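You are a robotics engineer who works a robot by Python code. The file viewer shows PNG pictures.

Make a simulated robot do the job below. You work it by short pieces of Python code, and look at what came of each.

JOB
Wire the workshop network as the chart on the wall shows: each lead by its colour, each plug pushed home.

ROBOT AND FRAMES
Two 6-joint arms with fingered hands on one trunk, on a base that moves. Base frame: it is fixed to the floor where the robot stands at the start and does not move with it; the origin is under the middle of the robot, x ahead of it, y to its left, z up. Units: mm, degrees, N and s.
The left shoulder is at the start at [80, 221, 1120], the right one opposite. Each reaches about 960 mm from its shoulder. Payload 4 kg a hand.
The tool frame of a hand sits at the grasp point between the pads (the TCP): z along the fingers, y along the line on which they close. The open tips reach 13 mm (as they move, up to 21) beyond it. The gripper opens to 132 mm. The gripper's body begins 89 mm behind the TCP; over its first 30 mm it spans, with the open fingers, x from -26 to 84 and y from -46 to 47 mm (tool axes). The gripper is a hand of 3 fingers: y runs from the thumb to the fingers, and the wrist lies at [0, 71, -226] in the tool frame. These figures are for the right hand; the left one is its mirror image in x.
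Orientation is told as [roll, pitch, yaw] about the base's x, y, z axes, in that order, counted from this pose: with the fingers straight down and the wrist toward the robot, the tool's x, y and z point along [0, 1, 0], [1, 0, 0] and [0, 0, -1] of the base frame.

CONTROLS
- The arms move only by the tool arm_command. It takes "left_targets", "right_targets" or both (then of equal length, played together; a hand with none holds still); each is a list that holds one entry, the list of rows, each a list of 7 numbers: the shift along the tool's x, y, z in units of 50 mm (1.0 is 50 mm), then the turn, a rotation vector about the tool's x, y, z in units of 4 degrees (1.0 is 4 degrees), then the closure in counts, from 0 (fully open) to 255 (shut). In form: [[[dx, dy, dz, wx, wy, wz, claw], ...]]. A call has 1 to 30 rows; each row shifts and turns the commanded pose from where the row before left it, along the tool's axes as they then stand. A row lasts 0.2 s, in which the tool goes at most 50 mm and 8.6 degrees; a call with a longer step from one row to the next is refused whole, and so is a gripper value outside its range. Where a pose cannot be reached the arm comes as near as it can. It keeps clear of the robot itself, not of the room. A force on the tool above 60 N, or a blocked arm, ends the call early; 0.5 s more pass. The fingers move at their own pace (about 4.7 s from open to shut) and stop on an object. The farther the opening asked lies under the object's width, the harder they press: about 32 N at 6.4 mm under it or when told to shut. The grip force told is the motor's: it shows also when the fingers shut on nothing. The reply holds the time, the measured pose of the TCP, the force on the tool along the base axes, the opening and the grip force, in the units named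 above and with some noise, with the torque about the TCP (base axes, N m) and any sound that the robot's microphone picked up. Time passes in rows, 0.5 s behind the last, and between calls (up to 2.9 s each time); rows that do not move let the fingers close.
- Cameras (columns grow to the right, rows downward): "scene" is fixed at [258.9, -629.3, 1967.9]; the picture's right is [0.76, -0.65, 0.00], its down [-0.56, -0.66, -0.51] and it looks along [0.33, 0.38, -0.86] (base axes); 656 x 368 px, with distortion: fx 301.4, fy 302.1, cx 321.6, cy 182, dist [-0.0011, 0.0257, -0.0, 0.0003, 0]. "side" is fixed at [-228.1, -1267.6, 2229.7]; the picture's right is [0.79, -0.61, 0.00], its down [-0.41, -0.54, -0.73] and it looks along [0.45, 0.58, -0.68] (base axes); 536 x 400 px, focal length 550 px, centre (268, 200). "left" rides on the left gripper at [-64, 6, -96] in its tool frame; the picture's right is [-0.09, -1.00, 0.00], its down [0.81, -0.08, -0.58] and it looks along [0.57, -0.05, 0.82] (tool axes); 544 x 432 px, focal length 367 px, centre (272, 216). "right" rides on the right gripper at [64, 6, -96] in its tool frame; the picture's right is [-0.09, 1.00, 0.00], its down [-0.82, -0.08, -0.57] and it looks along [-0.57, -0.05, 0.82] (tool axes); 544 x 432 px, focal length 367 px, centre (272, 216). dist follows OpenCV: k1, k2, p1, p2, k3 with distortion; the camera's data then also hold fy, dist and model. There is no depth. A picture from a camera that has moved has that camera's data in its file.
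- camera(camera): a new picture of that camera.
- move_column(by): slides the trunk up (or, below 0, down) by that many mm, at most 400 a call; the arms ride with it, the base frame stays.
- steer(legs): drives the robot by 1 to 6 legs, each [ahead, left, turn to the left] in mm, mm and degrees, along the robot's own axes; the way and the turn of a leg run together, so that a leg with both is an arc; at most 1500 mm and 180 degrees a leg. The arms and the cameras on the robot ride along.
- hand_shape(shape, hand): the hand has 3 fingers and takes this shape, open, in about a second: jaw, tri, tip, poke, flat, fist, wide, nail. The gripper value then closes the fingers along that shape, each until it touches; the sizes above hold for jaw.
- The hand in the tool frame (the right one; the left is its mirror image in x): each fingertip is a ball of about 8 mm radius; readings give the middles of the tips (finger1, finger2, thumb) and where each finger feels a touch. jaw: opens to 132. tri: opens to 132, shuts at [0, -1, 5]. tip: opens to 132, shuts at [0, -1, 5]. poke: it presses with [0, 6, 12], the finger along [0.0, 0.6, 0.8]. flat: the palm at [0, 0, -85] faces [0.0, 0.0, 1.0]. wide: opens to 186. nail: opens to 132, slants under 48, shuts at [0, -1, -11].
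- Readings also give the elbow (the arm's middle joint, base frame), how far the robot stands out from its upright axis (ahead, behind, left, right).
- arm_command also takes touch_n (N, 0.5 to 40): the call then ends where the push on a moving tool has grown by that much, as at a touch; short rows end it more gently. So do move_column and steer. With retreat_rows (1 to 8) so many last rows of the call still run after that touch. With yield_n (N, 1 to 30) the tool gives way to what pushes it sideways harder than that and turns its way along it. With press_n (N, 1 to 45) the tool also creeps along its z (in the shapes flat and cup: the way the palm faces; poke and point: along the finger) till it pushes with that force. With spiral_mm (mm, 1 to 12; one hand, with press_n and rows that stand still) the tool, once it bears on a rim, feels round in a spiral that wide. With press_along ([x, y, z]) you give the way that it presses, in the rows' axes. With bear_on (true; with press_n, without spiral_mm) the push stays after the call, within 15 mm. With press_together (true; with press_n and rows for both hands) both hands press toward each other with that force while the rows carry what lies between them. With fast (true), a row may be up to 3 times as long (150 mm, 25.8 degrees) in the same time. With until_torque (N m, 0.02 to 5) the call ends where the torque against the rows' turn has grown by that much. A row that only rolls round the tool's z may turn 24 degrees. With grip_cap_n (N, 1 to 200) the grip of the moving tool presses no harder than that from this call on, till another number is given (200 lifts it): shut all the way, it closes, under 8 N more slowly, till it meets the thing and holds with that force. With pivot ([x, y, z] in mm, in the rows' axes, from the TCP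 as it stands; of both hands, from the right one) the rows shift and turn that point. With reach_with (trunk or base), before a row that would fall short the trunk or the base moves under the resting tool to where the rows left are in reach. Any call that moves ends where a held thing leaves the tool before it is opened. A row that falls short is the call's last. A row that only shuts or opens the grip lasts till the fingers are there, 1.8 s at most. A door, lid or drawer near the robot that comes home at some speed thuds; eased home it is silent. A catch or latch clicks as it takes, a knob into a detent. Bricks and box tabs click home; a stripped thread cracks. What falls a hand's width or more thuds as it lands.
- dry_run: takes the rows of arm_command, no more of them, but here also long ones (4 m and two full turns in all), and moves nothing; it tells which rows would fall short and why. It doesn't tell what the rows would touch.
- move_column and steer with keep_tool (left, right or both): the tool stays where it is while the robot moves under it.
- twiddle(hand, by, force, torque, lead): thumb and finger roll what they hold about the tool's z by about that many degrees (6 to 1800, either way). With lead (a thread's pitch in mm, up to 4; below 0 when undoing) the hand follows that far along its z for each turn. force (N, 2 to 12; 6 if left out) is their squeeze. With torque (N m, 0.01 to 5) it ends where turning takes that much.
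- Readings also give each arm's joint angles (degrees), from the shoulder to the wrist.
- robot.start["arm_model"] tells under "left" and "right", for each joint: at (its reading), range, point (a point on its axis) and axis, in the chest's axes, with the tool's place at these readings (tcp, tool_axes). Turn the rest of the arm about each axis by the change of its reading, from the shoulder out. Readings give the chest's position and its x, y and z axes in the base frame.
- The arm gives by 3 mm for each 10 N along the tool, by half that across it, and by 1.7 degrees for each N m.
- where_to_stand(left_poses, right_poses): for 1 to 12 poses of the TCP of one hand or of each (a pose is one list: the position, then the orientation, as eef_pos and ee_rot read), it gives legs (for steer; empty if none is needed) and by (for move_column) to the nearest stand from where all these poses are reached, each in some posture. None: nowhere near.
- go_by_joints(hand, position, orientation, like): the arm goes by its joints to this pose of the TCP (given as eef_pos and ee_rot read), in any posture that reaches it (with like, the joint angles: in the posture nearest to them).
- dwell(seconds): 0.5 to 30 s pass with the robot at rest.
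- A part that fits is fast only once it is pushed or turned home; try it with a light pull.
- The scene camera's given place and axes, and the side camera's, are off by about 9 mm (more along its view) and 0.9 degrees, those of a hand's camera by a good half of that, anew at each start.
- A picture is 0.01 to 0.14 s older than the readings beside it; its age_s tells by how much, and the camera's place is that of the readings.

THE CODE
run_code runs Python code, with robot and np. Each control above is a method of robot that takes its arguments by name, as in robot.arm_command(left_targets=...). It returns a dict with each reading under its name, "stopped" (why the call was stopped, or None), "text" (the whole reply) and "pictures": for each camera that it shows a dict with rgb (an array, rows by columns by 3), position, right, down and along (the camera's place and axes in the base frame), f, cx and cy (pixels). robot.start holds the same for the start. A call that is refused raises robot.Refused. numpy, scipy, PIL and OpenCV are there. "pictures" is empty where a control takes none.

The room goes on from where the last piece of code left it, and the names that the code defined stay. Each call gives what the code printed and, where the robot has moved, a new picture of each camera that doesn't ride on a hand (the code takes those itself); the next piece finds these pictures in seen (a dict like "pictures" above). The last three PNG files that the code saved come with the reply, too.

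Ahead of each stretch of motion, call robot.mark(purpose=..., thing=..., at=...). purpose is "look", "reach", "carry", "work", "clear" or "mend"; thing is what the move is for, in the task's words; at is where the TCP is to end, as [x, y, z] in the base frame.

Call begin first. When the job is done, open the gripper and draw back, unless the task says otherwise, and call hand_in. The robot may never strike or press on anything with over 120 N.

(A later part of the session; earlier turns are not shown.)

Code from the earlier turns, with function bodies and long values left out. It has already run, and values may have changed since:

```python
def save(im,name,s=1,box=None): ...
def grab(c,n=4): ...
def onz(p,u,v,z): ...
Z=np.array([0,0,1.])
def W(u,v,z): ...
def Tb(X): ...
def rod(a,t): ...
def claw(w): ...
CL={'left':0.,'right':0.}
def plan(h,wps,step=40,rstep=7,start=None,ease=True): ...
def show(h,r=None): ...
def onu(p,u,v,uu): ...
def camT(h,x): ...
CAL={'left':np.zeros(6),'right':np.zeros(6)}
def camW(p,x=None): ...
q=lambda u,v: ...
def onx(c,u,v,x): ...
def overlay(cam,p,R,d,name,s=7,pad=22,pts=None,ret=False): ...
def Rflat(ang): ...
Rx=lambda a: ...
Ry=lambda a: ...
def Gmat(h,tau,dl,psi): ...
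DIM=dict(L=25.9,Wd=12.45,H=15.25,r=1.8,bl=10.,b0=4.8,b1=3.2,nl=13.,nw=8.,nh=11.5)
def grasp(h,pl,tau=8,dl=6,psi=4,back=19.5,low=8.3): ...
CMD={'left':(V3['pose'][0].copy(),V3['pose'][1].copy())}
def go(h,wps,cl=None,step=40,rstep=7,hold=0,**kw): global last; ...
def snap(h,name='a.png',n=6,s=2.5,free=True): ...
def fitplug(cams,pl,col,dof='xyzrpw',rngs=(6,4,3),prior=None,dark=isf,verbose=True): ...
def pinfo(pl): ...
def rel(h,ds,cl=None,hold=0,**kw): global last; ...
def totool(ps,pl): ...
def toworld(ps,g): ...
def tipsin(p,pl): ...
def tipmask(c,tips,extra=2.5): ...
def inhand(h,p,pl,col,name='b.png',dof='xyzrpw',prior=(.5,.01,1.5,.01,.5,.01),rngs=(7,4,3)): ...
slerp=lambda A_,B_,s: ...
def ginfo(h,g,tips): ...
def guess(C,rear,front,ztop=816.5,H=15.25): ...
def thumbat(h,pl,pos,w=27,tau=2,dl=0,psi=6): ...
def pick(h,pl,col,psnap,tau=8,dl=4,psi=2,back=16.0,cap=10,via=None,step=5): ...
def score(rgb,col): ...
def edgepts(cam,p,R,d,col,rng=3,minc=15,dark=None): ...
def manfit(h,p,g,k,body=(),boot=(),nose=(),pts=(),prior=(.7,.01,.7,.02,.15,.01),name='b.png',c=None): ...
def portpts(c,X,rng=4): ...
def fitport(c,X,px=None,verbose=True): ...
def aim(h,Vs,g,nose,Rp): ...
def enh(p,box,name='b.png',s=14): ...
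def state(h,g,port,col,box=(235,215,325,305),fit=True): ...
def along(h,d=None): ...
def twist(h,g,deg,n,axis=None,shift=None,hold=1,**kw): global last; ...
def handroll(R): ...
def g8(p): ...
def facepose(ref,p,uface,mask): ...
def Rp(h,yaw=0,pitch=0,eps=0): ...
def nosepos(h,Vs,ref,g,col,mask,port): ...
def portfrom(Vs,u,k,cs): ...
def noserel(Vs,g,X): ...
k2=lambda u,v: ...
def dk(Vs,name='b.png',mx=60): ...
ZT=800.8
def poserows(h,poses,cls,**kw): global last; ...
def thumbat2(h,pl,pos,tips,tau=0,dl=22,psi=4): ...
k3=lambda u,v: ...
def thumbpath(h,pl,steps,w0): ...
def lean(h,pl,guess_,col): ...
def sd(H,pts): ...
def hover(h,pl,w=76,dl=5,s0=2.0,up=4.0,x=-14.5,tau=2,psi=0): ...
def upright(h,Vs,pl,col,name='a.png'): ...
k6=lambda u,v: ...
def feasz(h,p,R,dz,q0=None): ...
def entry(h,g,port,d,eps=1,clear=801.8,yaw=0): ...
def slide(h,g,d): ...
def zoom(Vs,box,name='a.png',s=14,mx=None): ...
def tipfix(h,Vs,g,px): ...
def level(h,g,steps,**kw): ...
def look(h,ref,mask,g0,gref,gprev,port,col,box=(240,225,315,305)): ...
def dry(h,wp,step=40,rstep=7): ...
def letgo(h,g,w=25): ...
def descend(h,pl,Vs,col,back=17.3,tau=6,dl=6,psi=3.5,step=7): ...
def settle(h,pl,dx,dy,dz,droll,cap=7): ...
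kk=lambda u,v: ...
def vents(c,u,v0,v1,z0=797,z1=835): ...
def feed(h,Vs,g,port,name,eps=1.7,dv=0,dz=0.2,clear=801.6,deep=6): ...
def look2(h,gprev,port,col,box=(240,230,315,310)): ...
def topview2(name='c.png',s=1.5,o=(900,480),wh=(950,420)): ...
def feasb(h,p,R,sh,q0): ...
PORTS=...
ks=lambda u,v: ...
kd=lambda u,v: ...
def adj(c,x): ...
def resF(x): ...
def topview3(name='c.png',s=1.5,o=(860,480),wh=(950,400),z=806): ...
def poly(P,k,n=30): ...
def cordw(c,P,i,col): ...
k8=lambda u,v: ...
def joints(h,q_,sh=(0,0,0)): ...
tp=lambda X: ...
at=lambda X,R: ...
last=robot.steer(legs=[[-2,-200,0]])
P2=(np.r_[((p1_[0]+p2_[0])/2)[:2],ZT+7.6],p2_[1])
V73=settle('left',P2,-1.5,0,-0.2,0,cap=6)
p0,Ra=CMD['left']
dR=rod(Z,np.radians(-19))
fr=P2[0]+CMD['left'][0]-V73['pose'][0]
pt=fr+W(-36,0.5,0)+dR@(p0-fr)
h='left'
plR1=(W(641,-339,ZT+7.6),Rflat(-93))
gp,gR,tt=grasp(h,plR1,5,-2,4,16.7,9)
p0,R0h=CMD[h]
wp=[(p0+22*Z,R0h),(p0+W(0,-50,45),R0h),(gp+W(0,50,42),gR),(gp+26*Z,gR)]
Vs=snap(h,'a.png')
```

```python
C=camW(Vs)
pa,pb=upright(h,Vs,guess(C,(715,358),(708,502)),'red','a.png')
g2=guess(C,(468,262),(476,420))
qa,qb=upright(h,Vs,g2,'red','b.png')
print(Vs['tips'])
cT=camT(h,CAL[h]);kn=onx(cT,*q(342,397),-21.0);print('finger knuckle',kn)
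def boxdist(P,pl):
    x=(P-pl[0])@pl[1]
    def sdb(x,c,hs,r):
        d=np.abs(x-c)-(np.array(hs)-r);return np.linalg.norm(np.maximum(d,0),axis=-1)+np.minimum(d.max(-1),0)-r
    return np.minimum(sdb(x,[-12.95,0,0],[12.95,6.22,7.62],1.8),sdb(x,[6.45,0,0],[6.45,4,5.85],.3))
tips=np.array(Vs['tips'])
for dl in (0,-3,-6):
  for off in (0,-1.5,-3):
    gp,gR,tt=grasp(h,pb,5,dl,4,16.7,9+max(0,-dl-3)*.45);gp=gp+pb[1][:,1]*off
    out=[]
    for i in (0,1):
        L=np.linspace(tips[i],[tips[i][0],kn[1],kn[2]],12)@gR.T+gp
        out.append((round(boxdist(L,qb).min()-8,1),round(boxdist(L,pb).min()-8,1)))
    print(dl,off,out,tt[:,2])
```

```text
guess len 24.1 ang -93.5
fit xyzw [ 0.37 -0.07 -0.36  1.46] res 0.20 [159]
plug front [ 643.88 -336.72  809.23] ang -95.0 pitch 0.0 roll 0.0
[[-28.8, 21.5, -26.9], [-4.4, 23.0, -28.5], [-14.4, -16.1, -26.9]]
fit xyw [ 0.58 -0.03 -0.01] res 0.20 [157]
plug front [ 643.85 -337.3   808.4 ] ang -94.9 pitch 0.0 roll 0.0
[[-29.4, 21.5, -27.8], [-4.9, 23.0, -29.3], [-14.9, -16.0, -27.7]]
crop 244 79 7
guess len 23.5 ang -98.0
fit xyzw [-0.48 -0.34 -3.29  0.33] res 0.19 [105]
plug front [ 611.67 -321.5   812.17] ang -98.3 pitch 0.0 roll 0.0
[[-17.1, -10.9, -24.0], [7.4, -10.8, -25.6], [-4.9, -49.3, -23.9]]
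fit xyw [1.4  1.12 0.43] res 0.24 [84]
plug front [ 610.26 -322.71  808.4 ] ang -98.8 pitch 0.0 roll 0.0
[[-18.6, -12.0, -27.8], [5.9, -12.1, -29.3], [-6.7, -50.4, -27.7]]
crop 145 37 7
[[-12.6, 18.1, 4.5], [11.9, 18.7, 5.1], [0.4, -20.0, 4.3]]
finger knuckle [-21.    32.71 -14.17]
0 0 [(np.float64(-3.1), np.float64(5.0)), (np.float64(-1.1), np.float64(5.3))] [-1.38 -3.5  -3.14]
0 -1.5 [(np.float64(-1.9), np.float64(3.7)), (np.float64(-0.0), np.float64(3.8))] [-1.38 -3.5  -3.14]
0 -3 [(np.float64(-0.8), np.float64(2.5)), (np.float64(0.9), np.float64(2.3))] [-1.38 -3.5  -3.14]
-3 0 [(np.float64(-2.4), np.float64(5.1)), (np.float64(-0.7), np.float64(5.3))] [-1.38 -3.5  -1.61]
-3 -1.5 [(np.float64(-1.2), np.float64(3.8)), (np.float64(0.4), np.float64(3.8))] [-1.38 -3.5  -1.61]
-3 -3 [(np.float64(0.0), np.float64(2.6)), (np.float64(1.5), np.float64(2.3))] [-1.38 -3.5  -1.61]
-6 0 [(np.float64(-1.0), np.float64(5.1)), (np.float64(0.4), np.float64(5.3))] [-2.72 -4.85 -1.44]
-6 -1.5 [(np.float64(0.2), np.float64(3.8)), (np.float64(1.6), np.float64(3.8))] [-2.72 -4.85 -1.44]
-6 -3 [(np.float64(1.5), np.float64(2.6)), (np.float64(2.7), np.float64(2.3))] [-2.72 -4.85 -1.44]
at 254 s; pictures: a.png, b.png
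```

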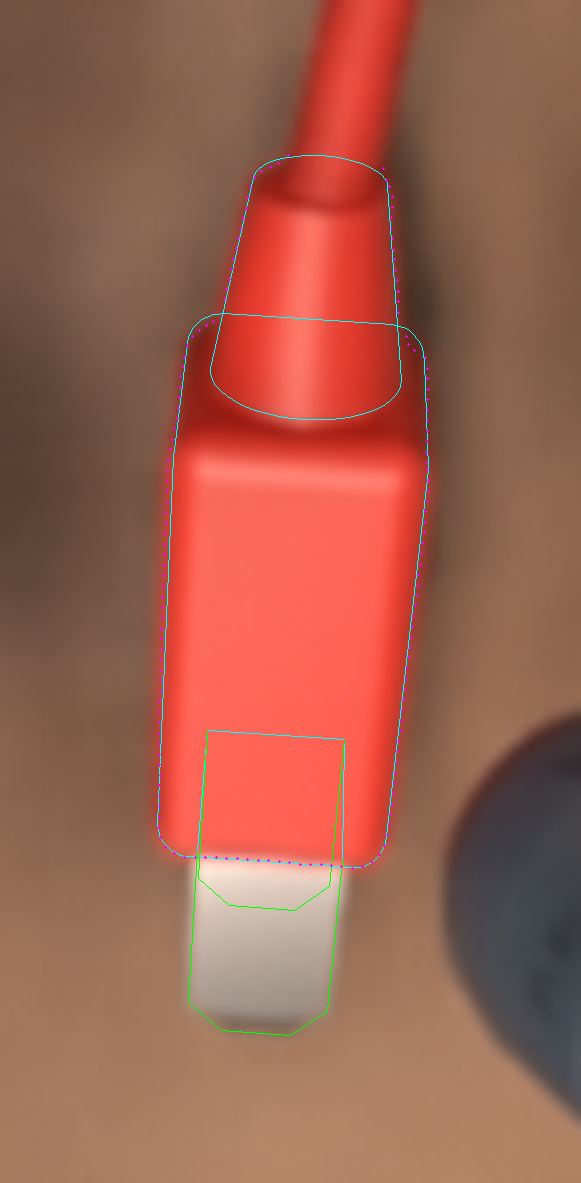

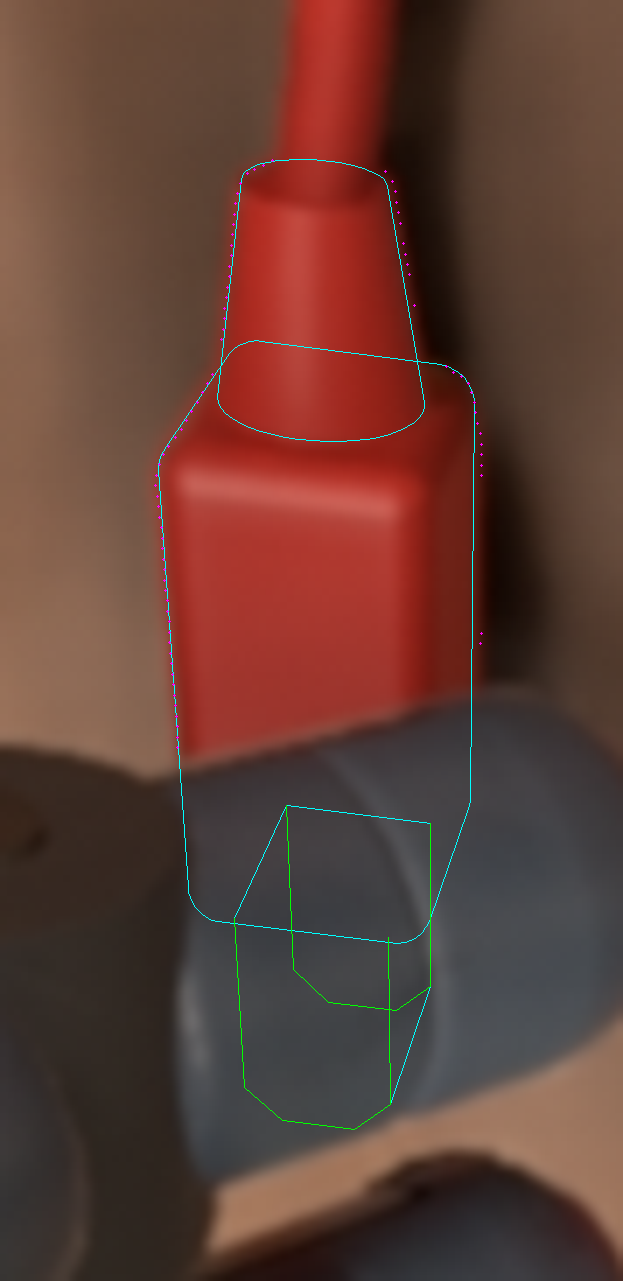

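```python
gp,gR,tt=grasp(h,pb,5,-2,4,16.7,9);gp=gp+pb[1][:,1]*-4.0+CMD[h][0]-Vs['pose'][0]
rows,PP,RR=plan(h,[(gp+12*Z,gR),(gp+2.5*Z,gR)],6,5,start=CMD[h])
L=list(zip(PP[1:],RR[1:]))+[(gp+z*Z,gR) for z in (1.4,.6,0,-.7,-1.4,-2.1,-2.8)]
poserows(h,L,CL[h],touch_n=2.5);print(last.get(h+'_touch'))
Va=snap(h,'a.png',free=False);pa2,E=fitplug([camW(Va)],pb,'red','xyzw',dark=tipmask(camT(h,CAL[h]),Va['tips']));pinfo(pa2);print(tipsin(Va,pa2))
pa3,E=fitplug([camW(Va)],pb,'red','xyw',dark=tipmask(camT(h,CAL[h]),Va['tips']));pinfo(pa3);print(tipsin(Va,pa3))
overlay(camW(Va),*pa3,DIM,'b.png',pts=E[0],pad=50,s=5)
```

```text
t 256.3 stop stopped in row 11 (left hand): the force on the tool changed by as much as was asked; the commanded pose now lies on the row's line, as far along as the tool got | uvz [ 649.97 -320.84  815.7 ] ang -98.6 tilt 4.9 roll 2.2 F [-0.3   0.33  0.2 ] w 21.7 g 0.1
   meas-cmd [-0.03 -0.64  3.46]
None
fit xyzw [-1.45 -1.2  -1.38  0.42] res 0.39 [158]
plug front [ 645.08 -335.94  809.78] ang -95.4 pitch 0.0 roll 0.0
[[-29.   14.1  -1.4]
 [ -4.6  16.1  -2.9]
 [-13.8 -23.2  -1.3]]
fit xyw [-0.22 -1.13  0.25] res 0.57 [154]
plug front [ 644.95 -337.17  808.4 ] ang -95.2 pitch 0.0 roll 0.0
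[[-30.3  14.   -2.8]
 [ -5.9  16.   -4.3]
 [-15.  -23.3  -2.6]]
crop 188 85 5
at 256 s; pictures: scene, side, a.png, b.png
```

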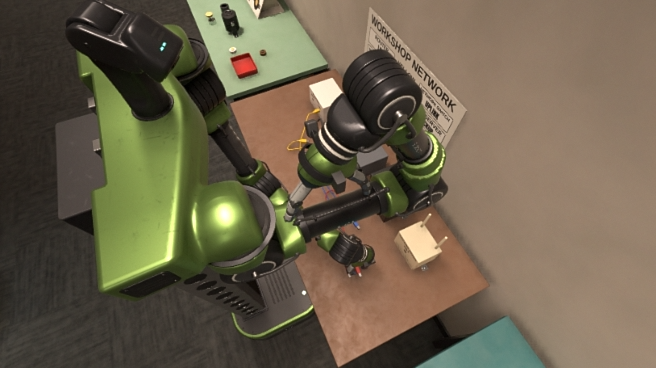

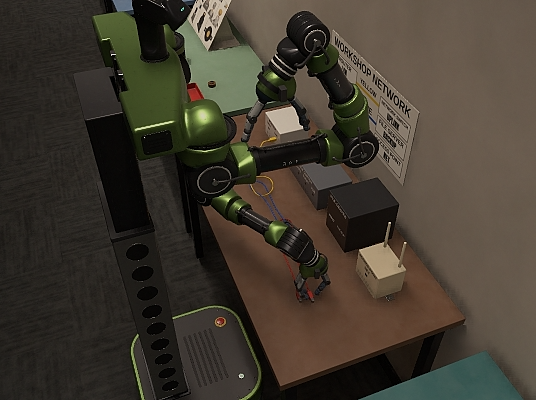

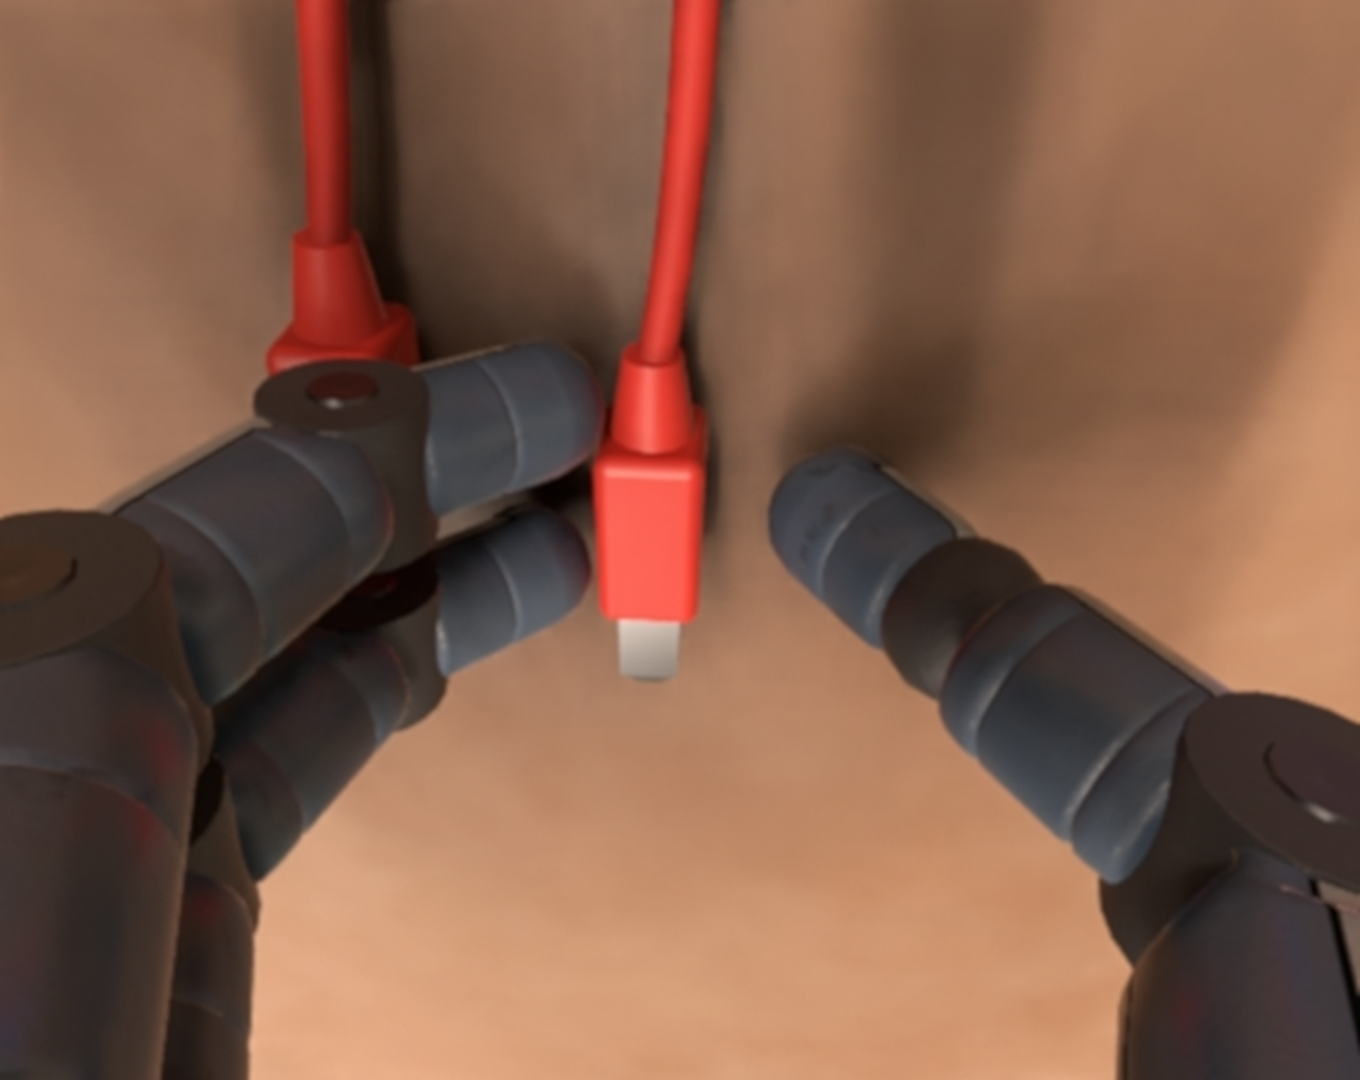

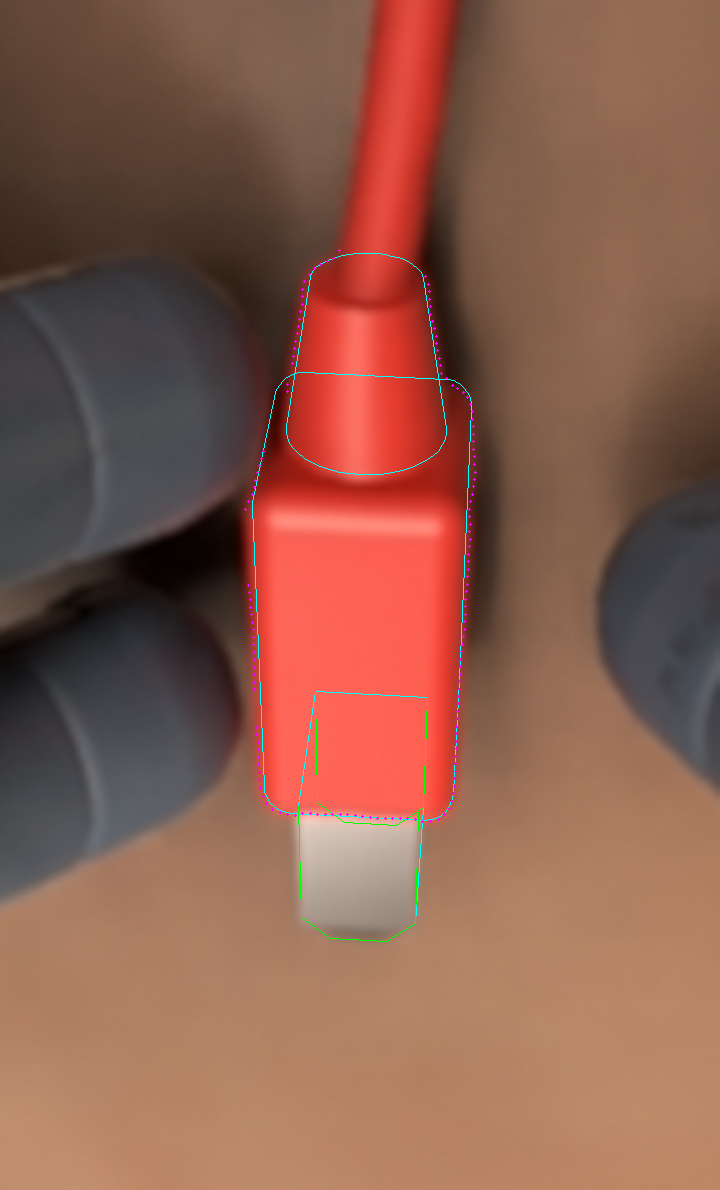

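```python
p0,Ra=CMD[h];pl=pa3
f=p0+Ra@np.array([0,14,5.]);dR=rod(pl[1][:,0],np.radians(2.5));R=dR@Ra
P=lambda dy:f+dR@(p0-f)+pl[1]@np.array([-1.9,dy,1.1])
poserows(h,[(P(0),R),(P(2),R)]+[(P(3.4),R)]*3,[CL[h]]+[255]*4,grip_cap_n=8);print(last[h+'_fingertips'],last.get(h+'_touch'))
Vs=snap(h,'a.png',free=False);gR1=inhand(h,Vs,totool(Vs['pose'],pa2),'red');pinfo(toworld(Vs['pose'],gR1))
```

```text
t 258.5 stop None | uvz [ 647.55 -317.89  816.7 ] ang -99.2 tilt 4.7 roll -0.6 F [1.08 0.21 0.2 ] w 9.4 g 7.7
   meas-cmd [0.78 0.86 0.24]
[[-11.8, 11.7, 5.8], [11.5, 11.4, 5.7], [-1.1, -12.3, 2.8]] [[-11.6, 6.2, 6.5], [11.1, 5.8, 4.9], [0.7, -6.7, 4.0]]
fit xyzrpw [-0.28 -0.64  0.18  3.2   0.05 -2.74] res 0.16 [75]
in hand: front [17.65 -1.86  7.67] psi,tau,delta [ 6.29  4.96 -2.6 ] 
tips in plug frame [[-30.9, 10.1, 0.1], [-7.8, 12.4, -2.0], [-17.8, -12.7, -2.7]]
crop 225 120 7
plug front [ 646.36 -335.76  809.63] ang -92.6 pitch 0.1 roll -3.2
at 258 s; pictures: scene, side, a.png, b.png
```

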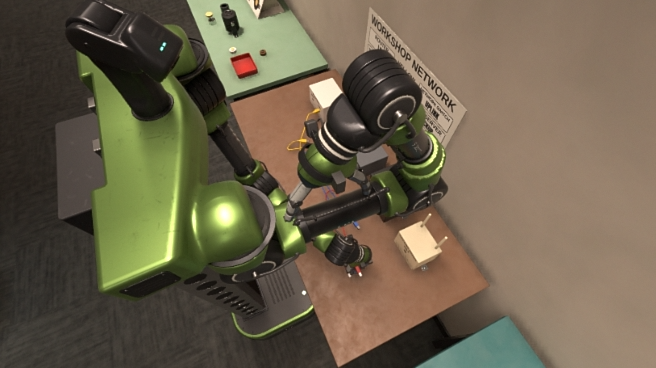

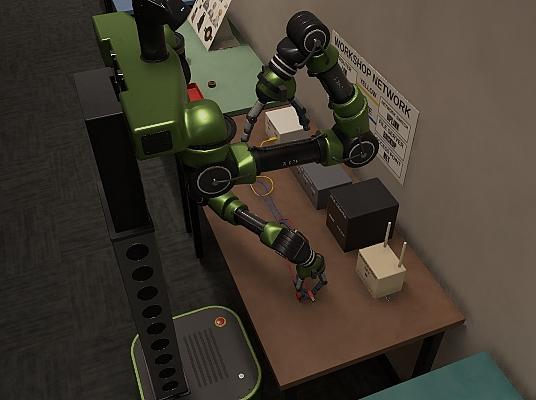

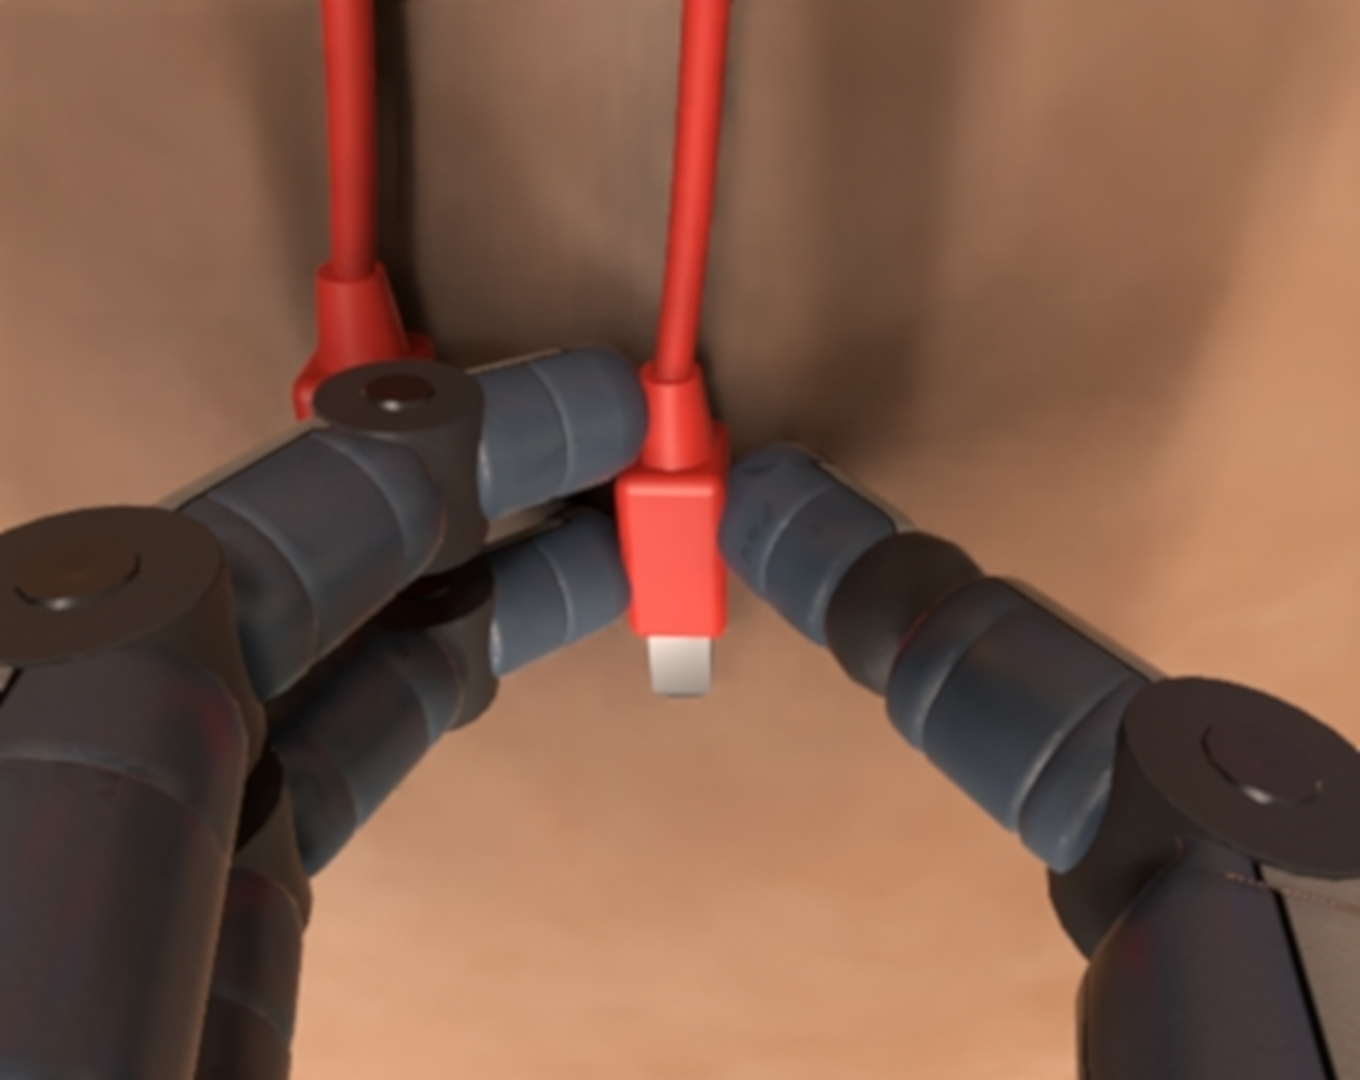

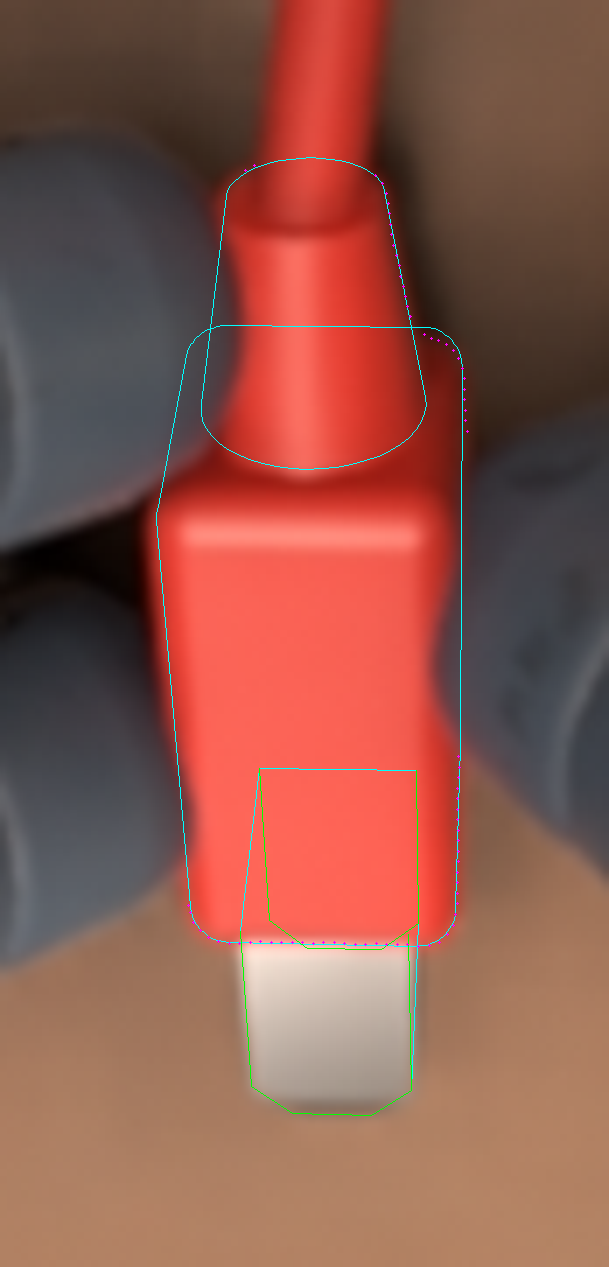

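```python
def Rh(ang,g): return Rflat(ang)@g[1].T
gq=(gR1[0],Gmat(h,5,0,6).T)
pit,pE,RE=entry(h,gq,PORTS['POE']+[0,0,2],-8,eps=1.8,clear=803.8);print(pit,Tb(pE))
robot.mark(purpose='carry',thing='red plug to switch POE',at=[float(x) for x in pE])
p0,Ra=CMD[h]
wp=[(p0+W(1,3,28),Ra),(W(690,-308,895),Rh(-78,gq)),(W(762,-298,912),Rh(-45,gq))]
if dry(h,wp): go(h,wp,step=22,rstep=7)
Vs=snap(h,'a.png');g_=inhand(h,Vs,gR1,'red',name=None);topview3()
```

```text
11.25 [791.98  67.65 857.87]
9 every row is in reach
t 261.0 stop None | uvz [ 761.48 -296.46  913.3 ] ang -51.3 tilt 5.3 roll -0.3 F [ 0.55  0.26 -1.1 ] w 9.4 g 8.3
   meas-cmd [-0.42  2.33  1.66] [-0.08 -0.36 -0.27]
fit xyzrpw [ 0.07 -0.03 -0.05  0.61 -0.72 -0.1 ] res 0.11 [83]
in hand: front [17.71 -1.92  7.78] psi,tau,delta [ 6.34  5.75 -3.13] 
tips in plug frame [[-30.9, 10.1, 0.3], [-7.9, 12.4, -2.2], [-17.9, -12.7, -2.5]]
at 261 s; pictures: scene, side, a.png, c.png
```

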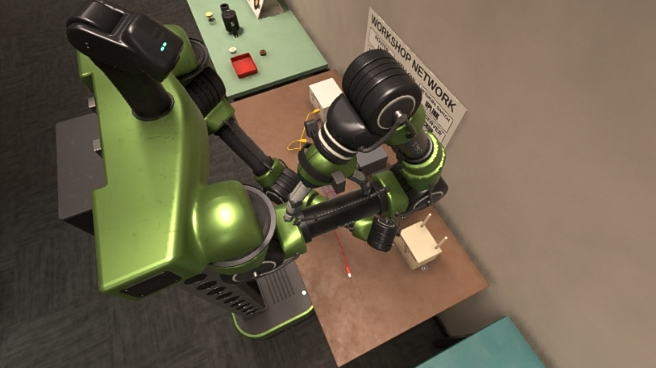

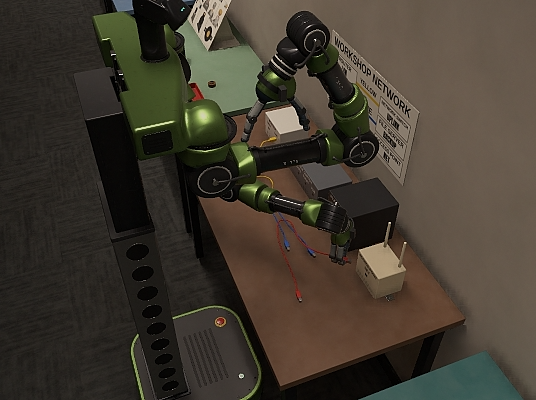

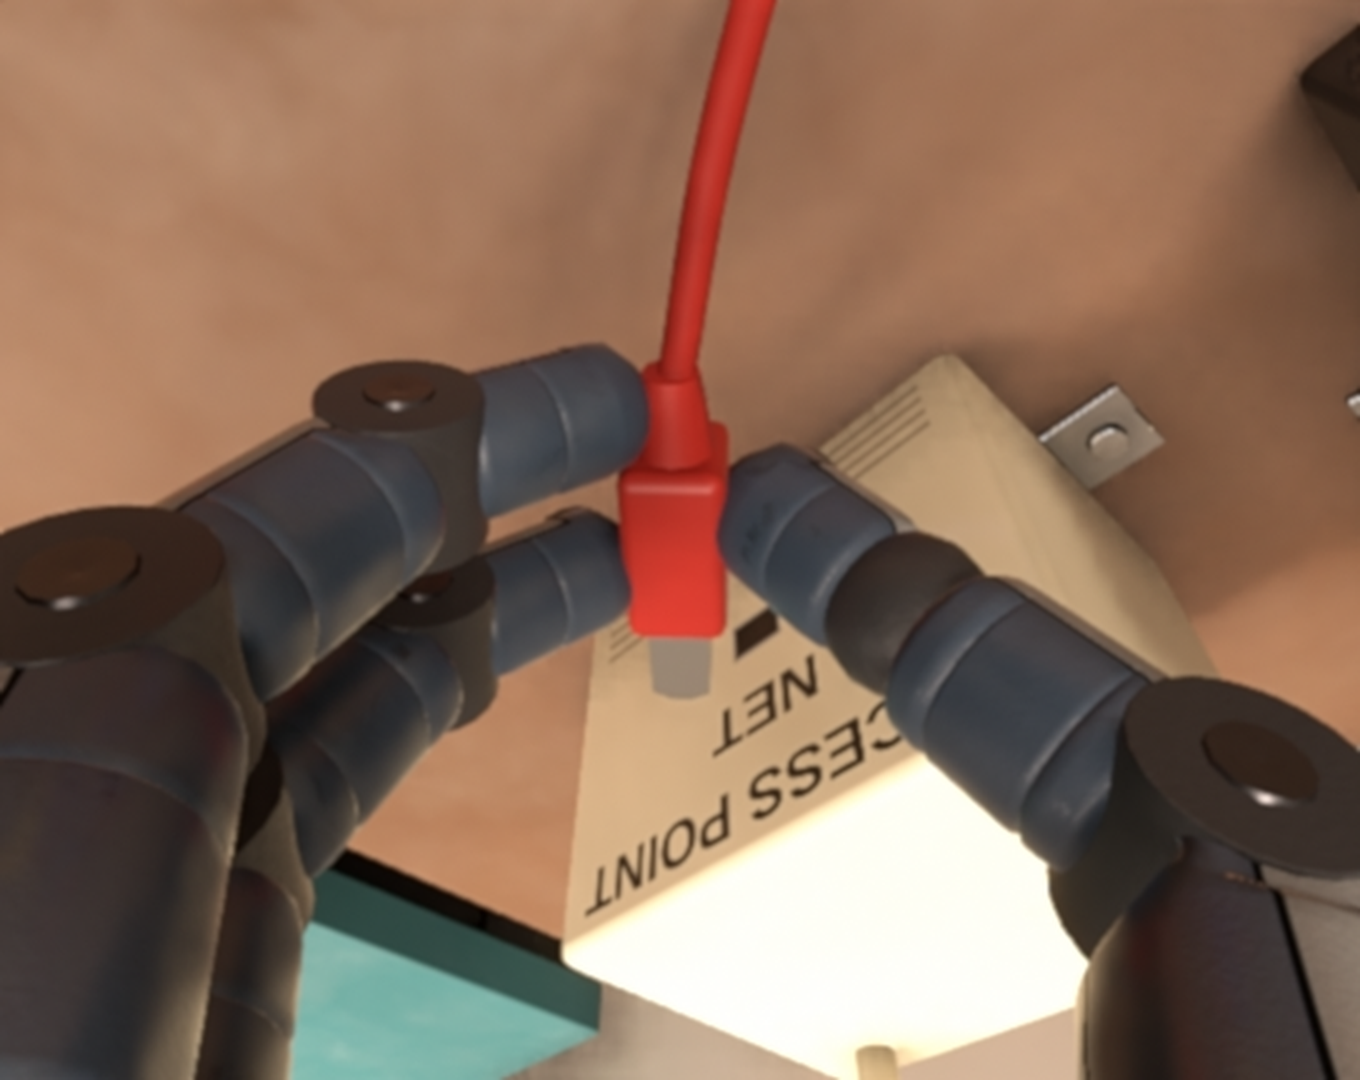

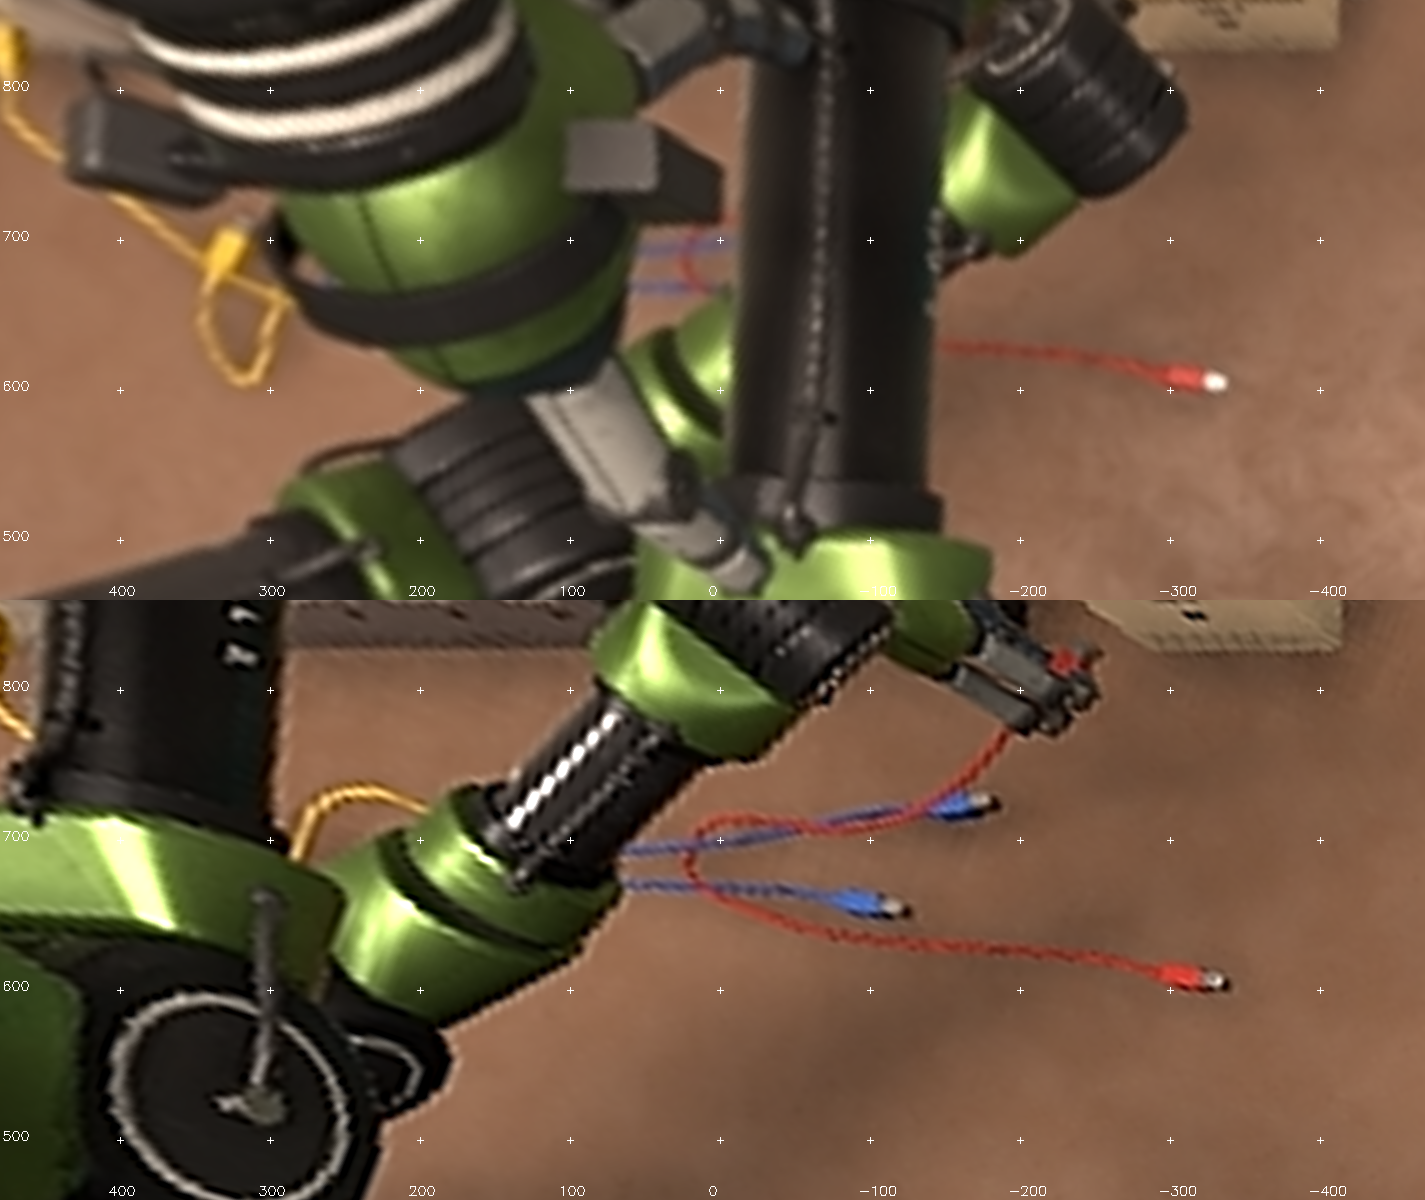

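```python
VNET=Vs;C=camW(Vs)
print('NET',onu(C,*q(756,633),830.6),'corner',Tb(onz(C,*q(948,352),ZT)), 'FS corner',Tb(onz(C,*q(1300,80),ZT)))
try: print(fitport(C,PORTS['NET'],px=(756,633)))
except Exception as e: print(e)
print('top right',onu(C,*q(563,952),830.6), vents(C,830.6,-315,-300))
wp=[(W(795,-255,985),Rh(-15,gq)),(W(820,-185,1010),Rh(0,gq)),(W(820,-70,1005),Rh(10,gq)),(W(792,15,955),Rh(15,gq)),(W(775,95,900),Rh(10,gq))]
if dry(h,wp): go(h,wp,step=30,rstep=7)
Vs=snap(h,'a.png');g_=inhand(h,Vs,gR1,'red',name=None);topview3()
```

```text
NET [ 830.6  -344.42  850.36] corner [ 832.9  -280.08  800.8 ] FS corner [ 833.65 -197.03  800.8 ]
port [ 830.6  -344.53  849.67] size [np.float64(12.43), np.float64(8.78)]
[ 830.6  -344.53  849.67]
top right [ 830.6  -405.57  903.23] [801.6 808.4 813.4 818.5 823.7]
15 left hand would fall short: row 5, 6, 7, 8, 9 (row 5: joint 5 at its end (1 is at the shoulder); short by 15.0 mm and 5.0 degrees; another posture of the arm reaches the last pose; with reach_with the robot looks for a place from which the rows are in reach)
left fingertips at the last pose, as now bent (base frame): [[759.0, -133.0, 894.0], [783.0, -138.0, 896.0], [776.0, -112.0, 897.0]]
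fit xyzrpw [ 0.07 -0.03 -0.06  0.62 -0.7  -0.09] res 0.11 [83]
in hand: front [17.7  -1.92  7.77] psi,tau,delta [ 6.34  5.73 -3.14] 
tips in plug frame [[-30.9, 10.1, 0.2], [-7.9, 12.4, -2.2], [-17.9, -12.7, -2.5]]
at 261 s; pictures: scene, side, a.png, c.png
```

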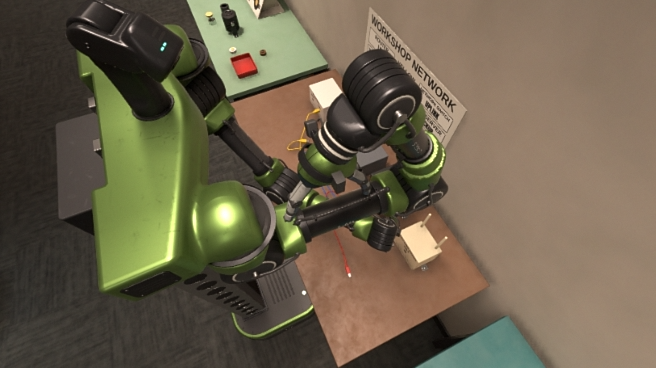

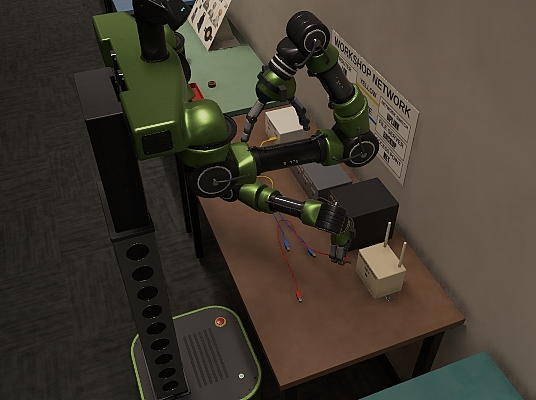

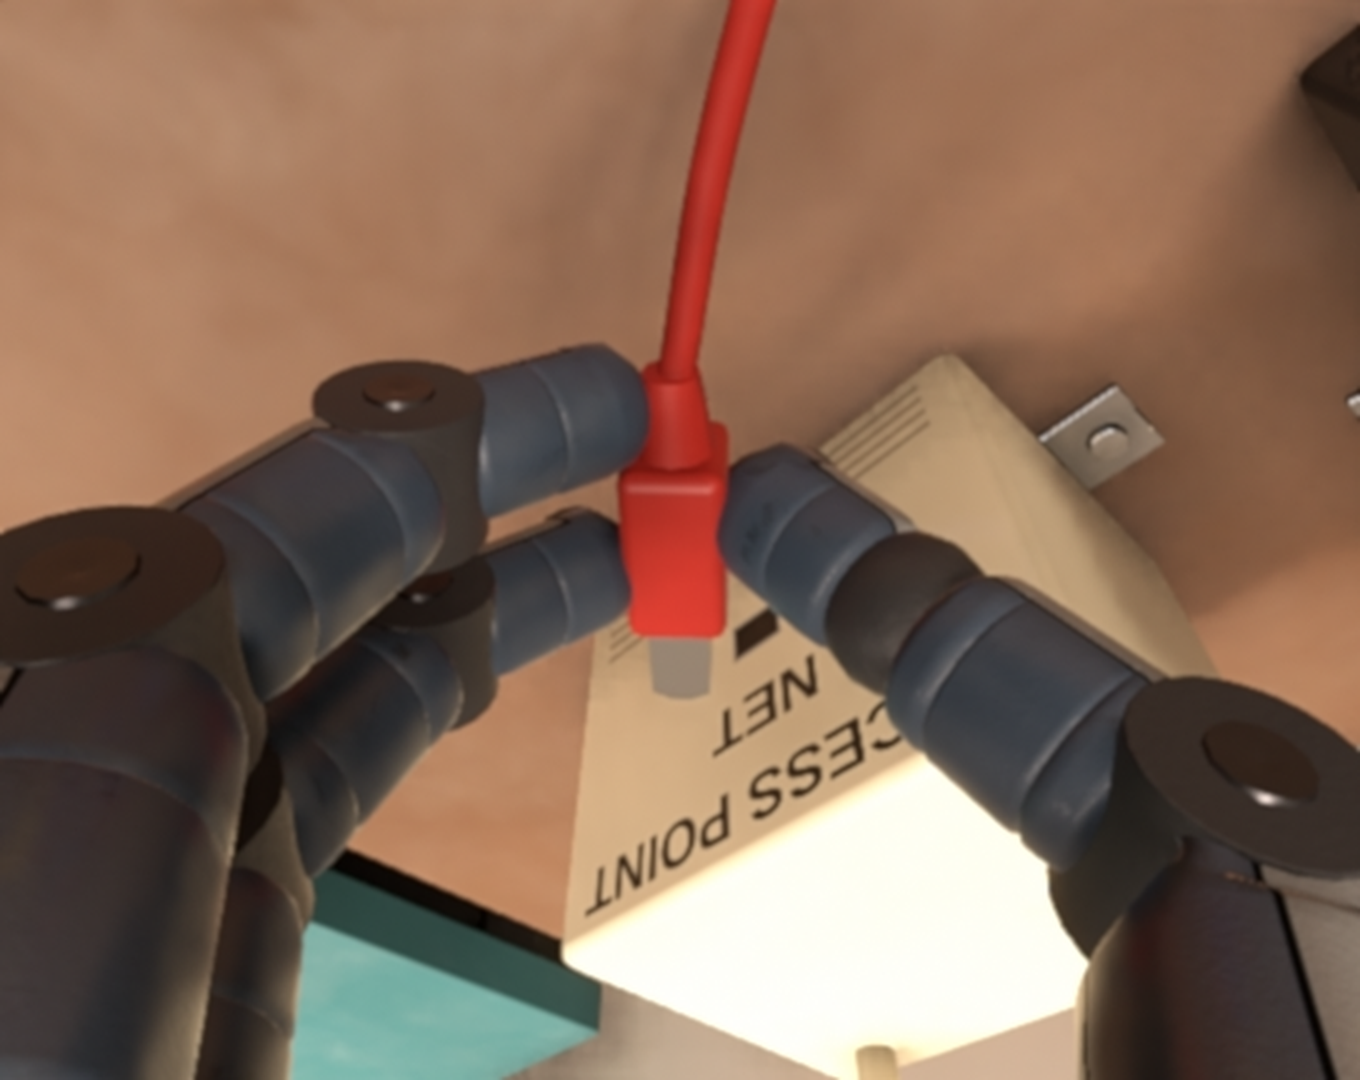

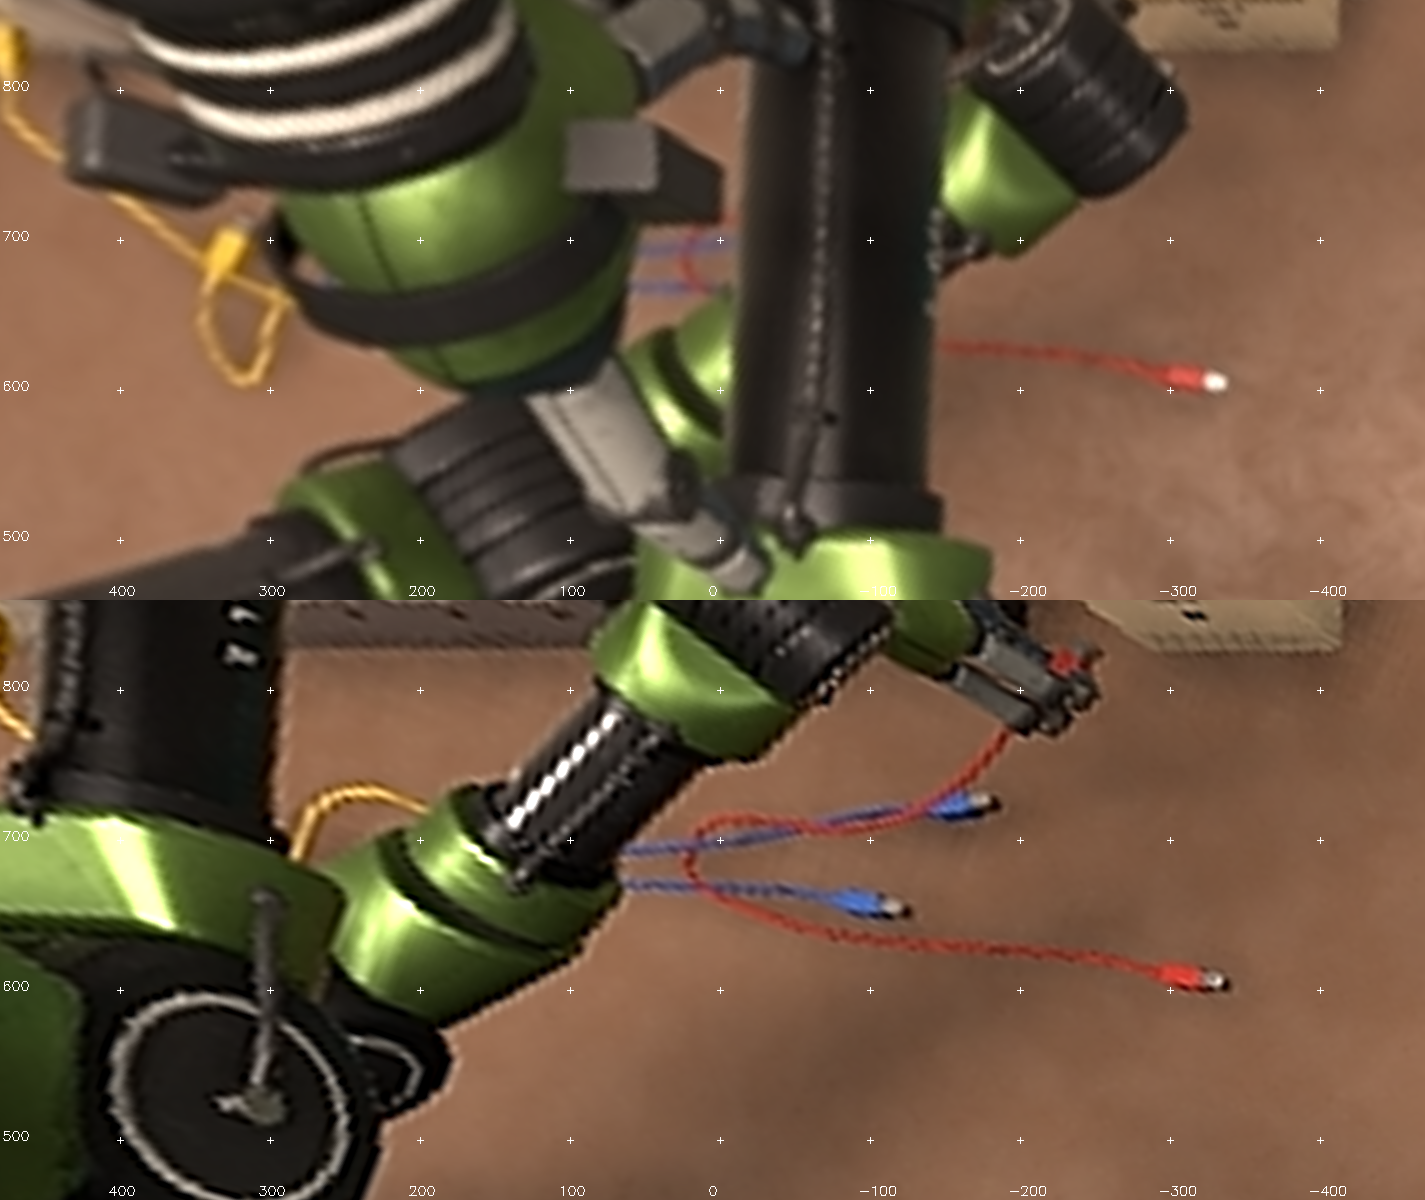

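```python
PORTS['NET']=np.array([830.6,-344.5,849.65])
def Rh(ang,g,up=0,roll=0): return Rflat(ang)@Ry(up)@Rx(roll)@g[1].T
wp=[(W(792,-257,985),Rh(-20,gq,15)),(W(815,-190,1010),Rh(0,gq,22)),(W(815,-70,1005),Rh(10,gq,22,5)),(W(790,15,955),Rh(15,gq,18,10)),(W(775,95,900),Rh(10,gq,10,20))]
if dry(h,wp):
    go(h,wp,step=30,rstep=7)
    Vs=snap(h,'a.png');g_=inhand(h,Vs,gR1,'red',name=None);topview3()
```

```text
16 left hand would fall short: row 8, 9, 10, 12 (row 8: joint 5 at its end (1 is at the shoulder); short by 32.0 mm and 6.0 degrees; another posture of the arm reaches the last pose; with reach_with the robot looks for a place from which the rows are in reach)
left fingertips at the last pose, as now bent (base frame): [[761.0, -131.0, 888.0], [784.0, -136.0, 894.0], [776.0, -112.0, 901.0]]
at 261 s; pictures: scene, side
```

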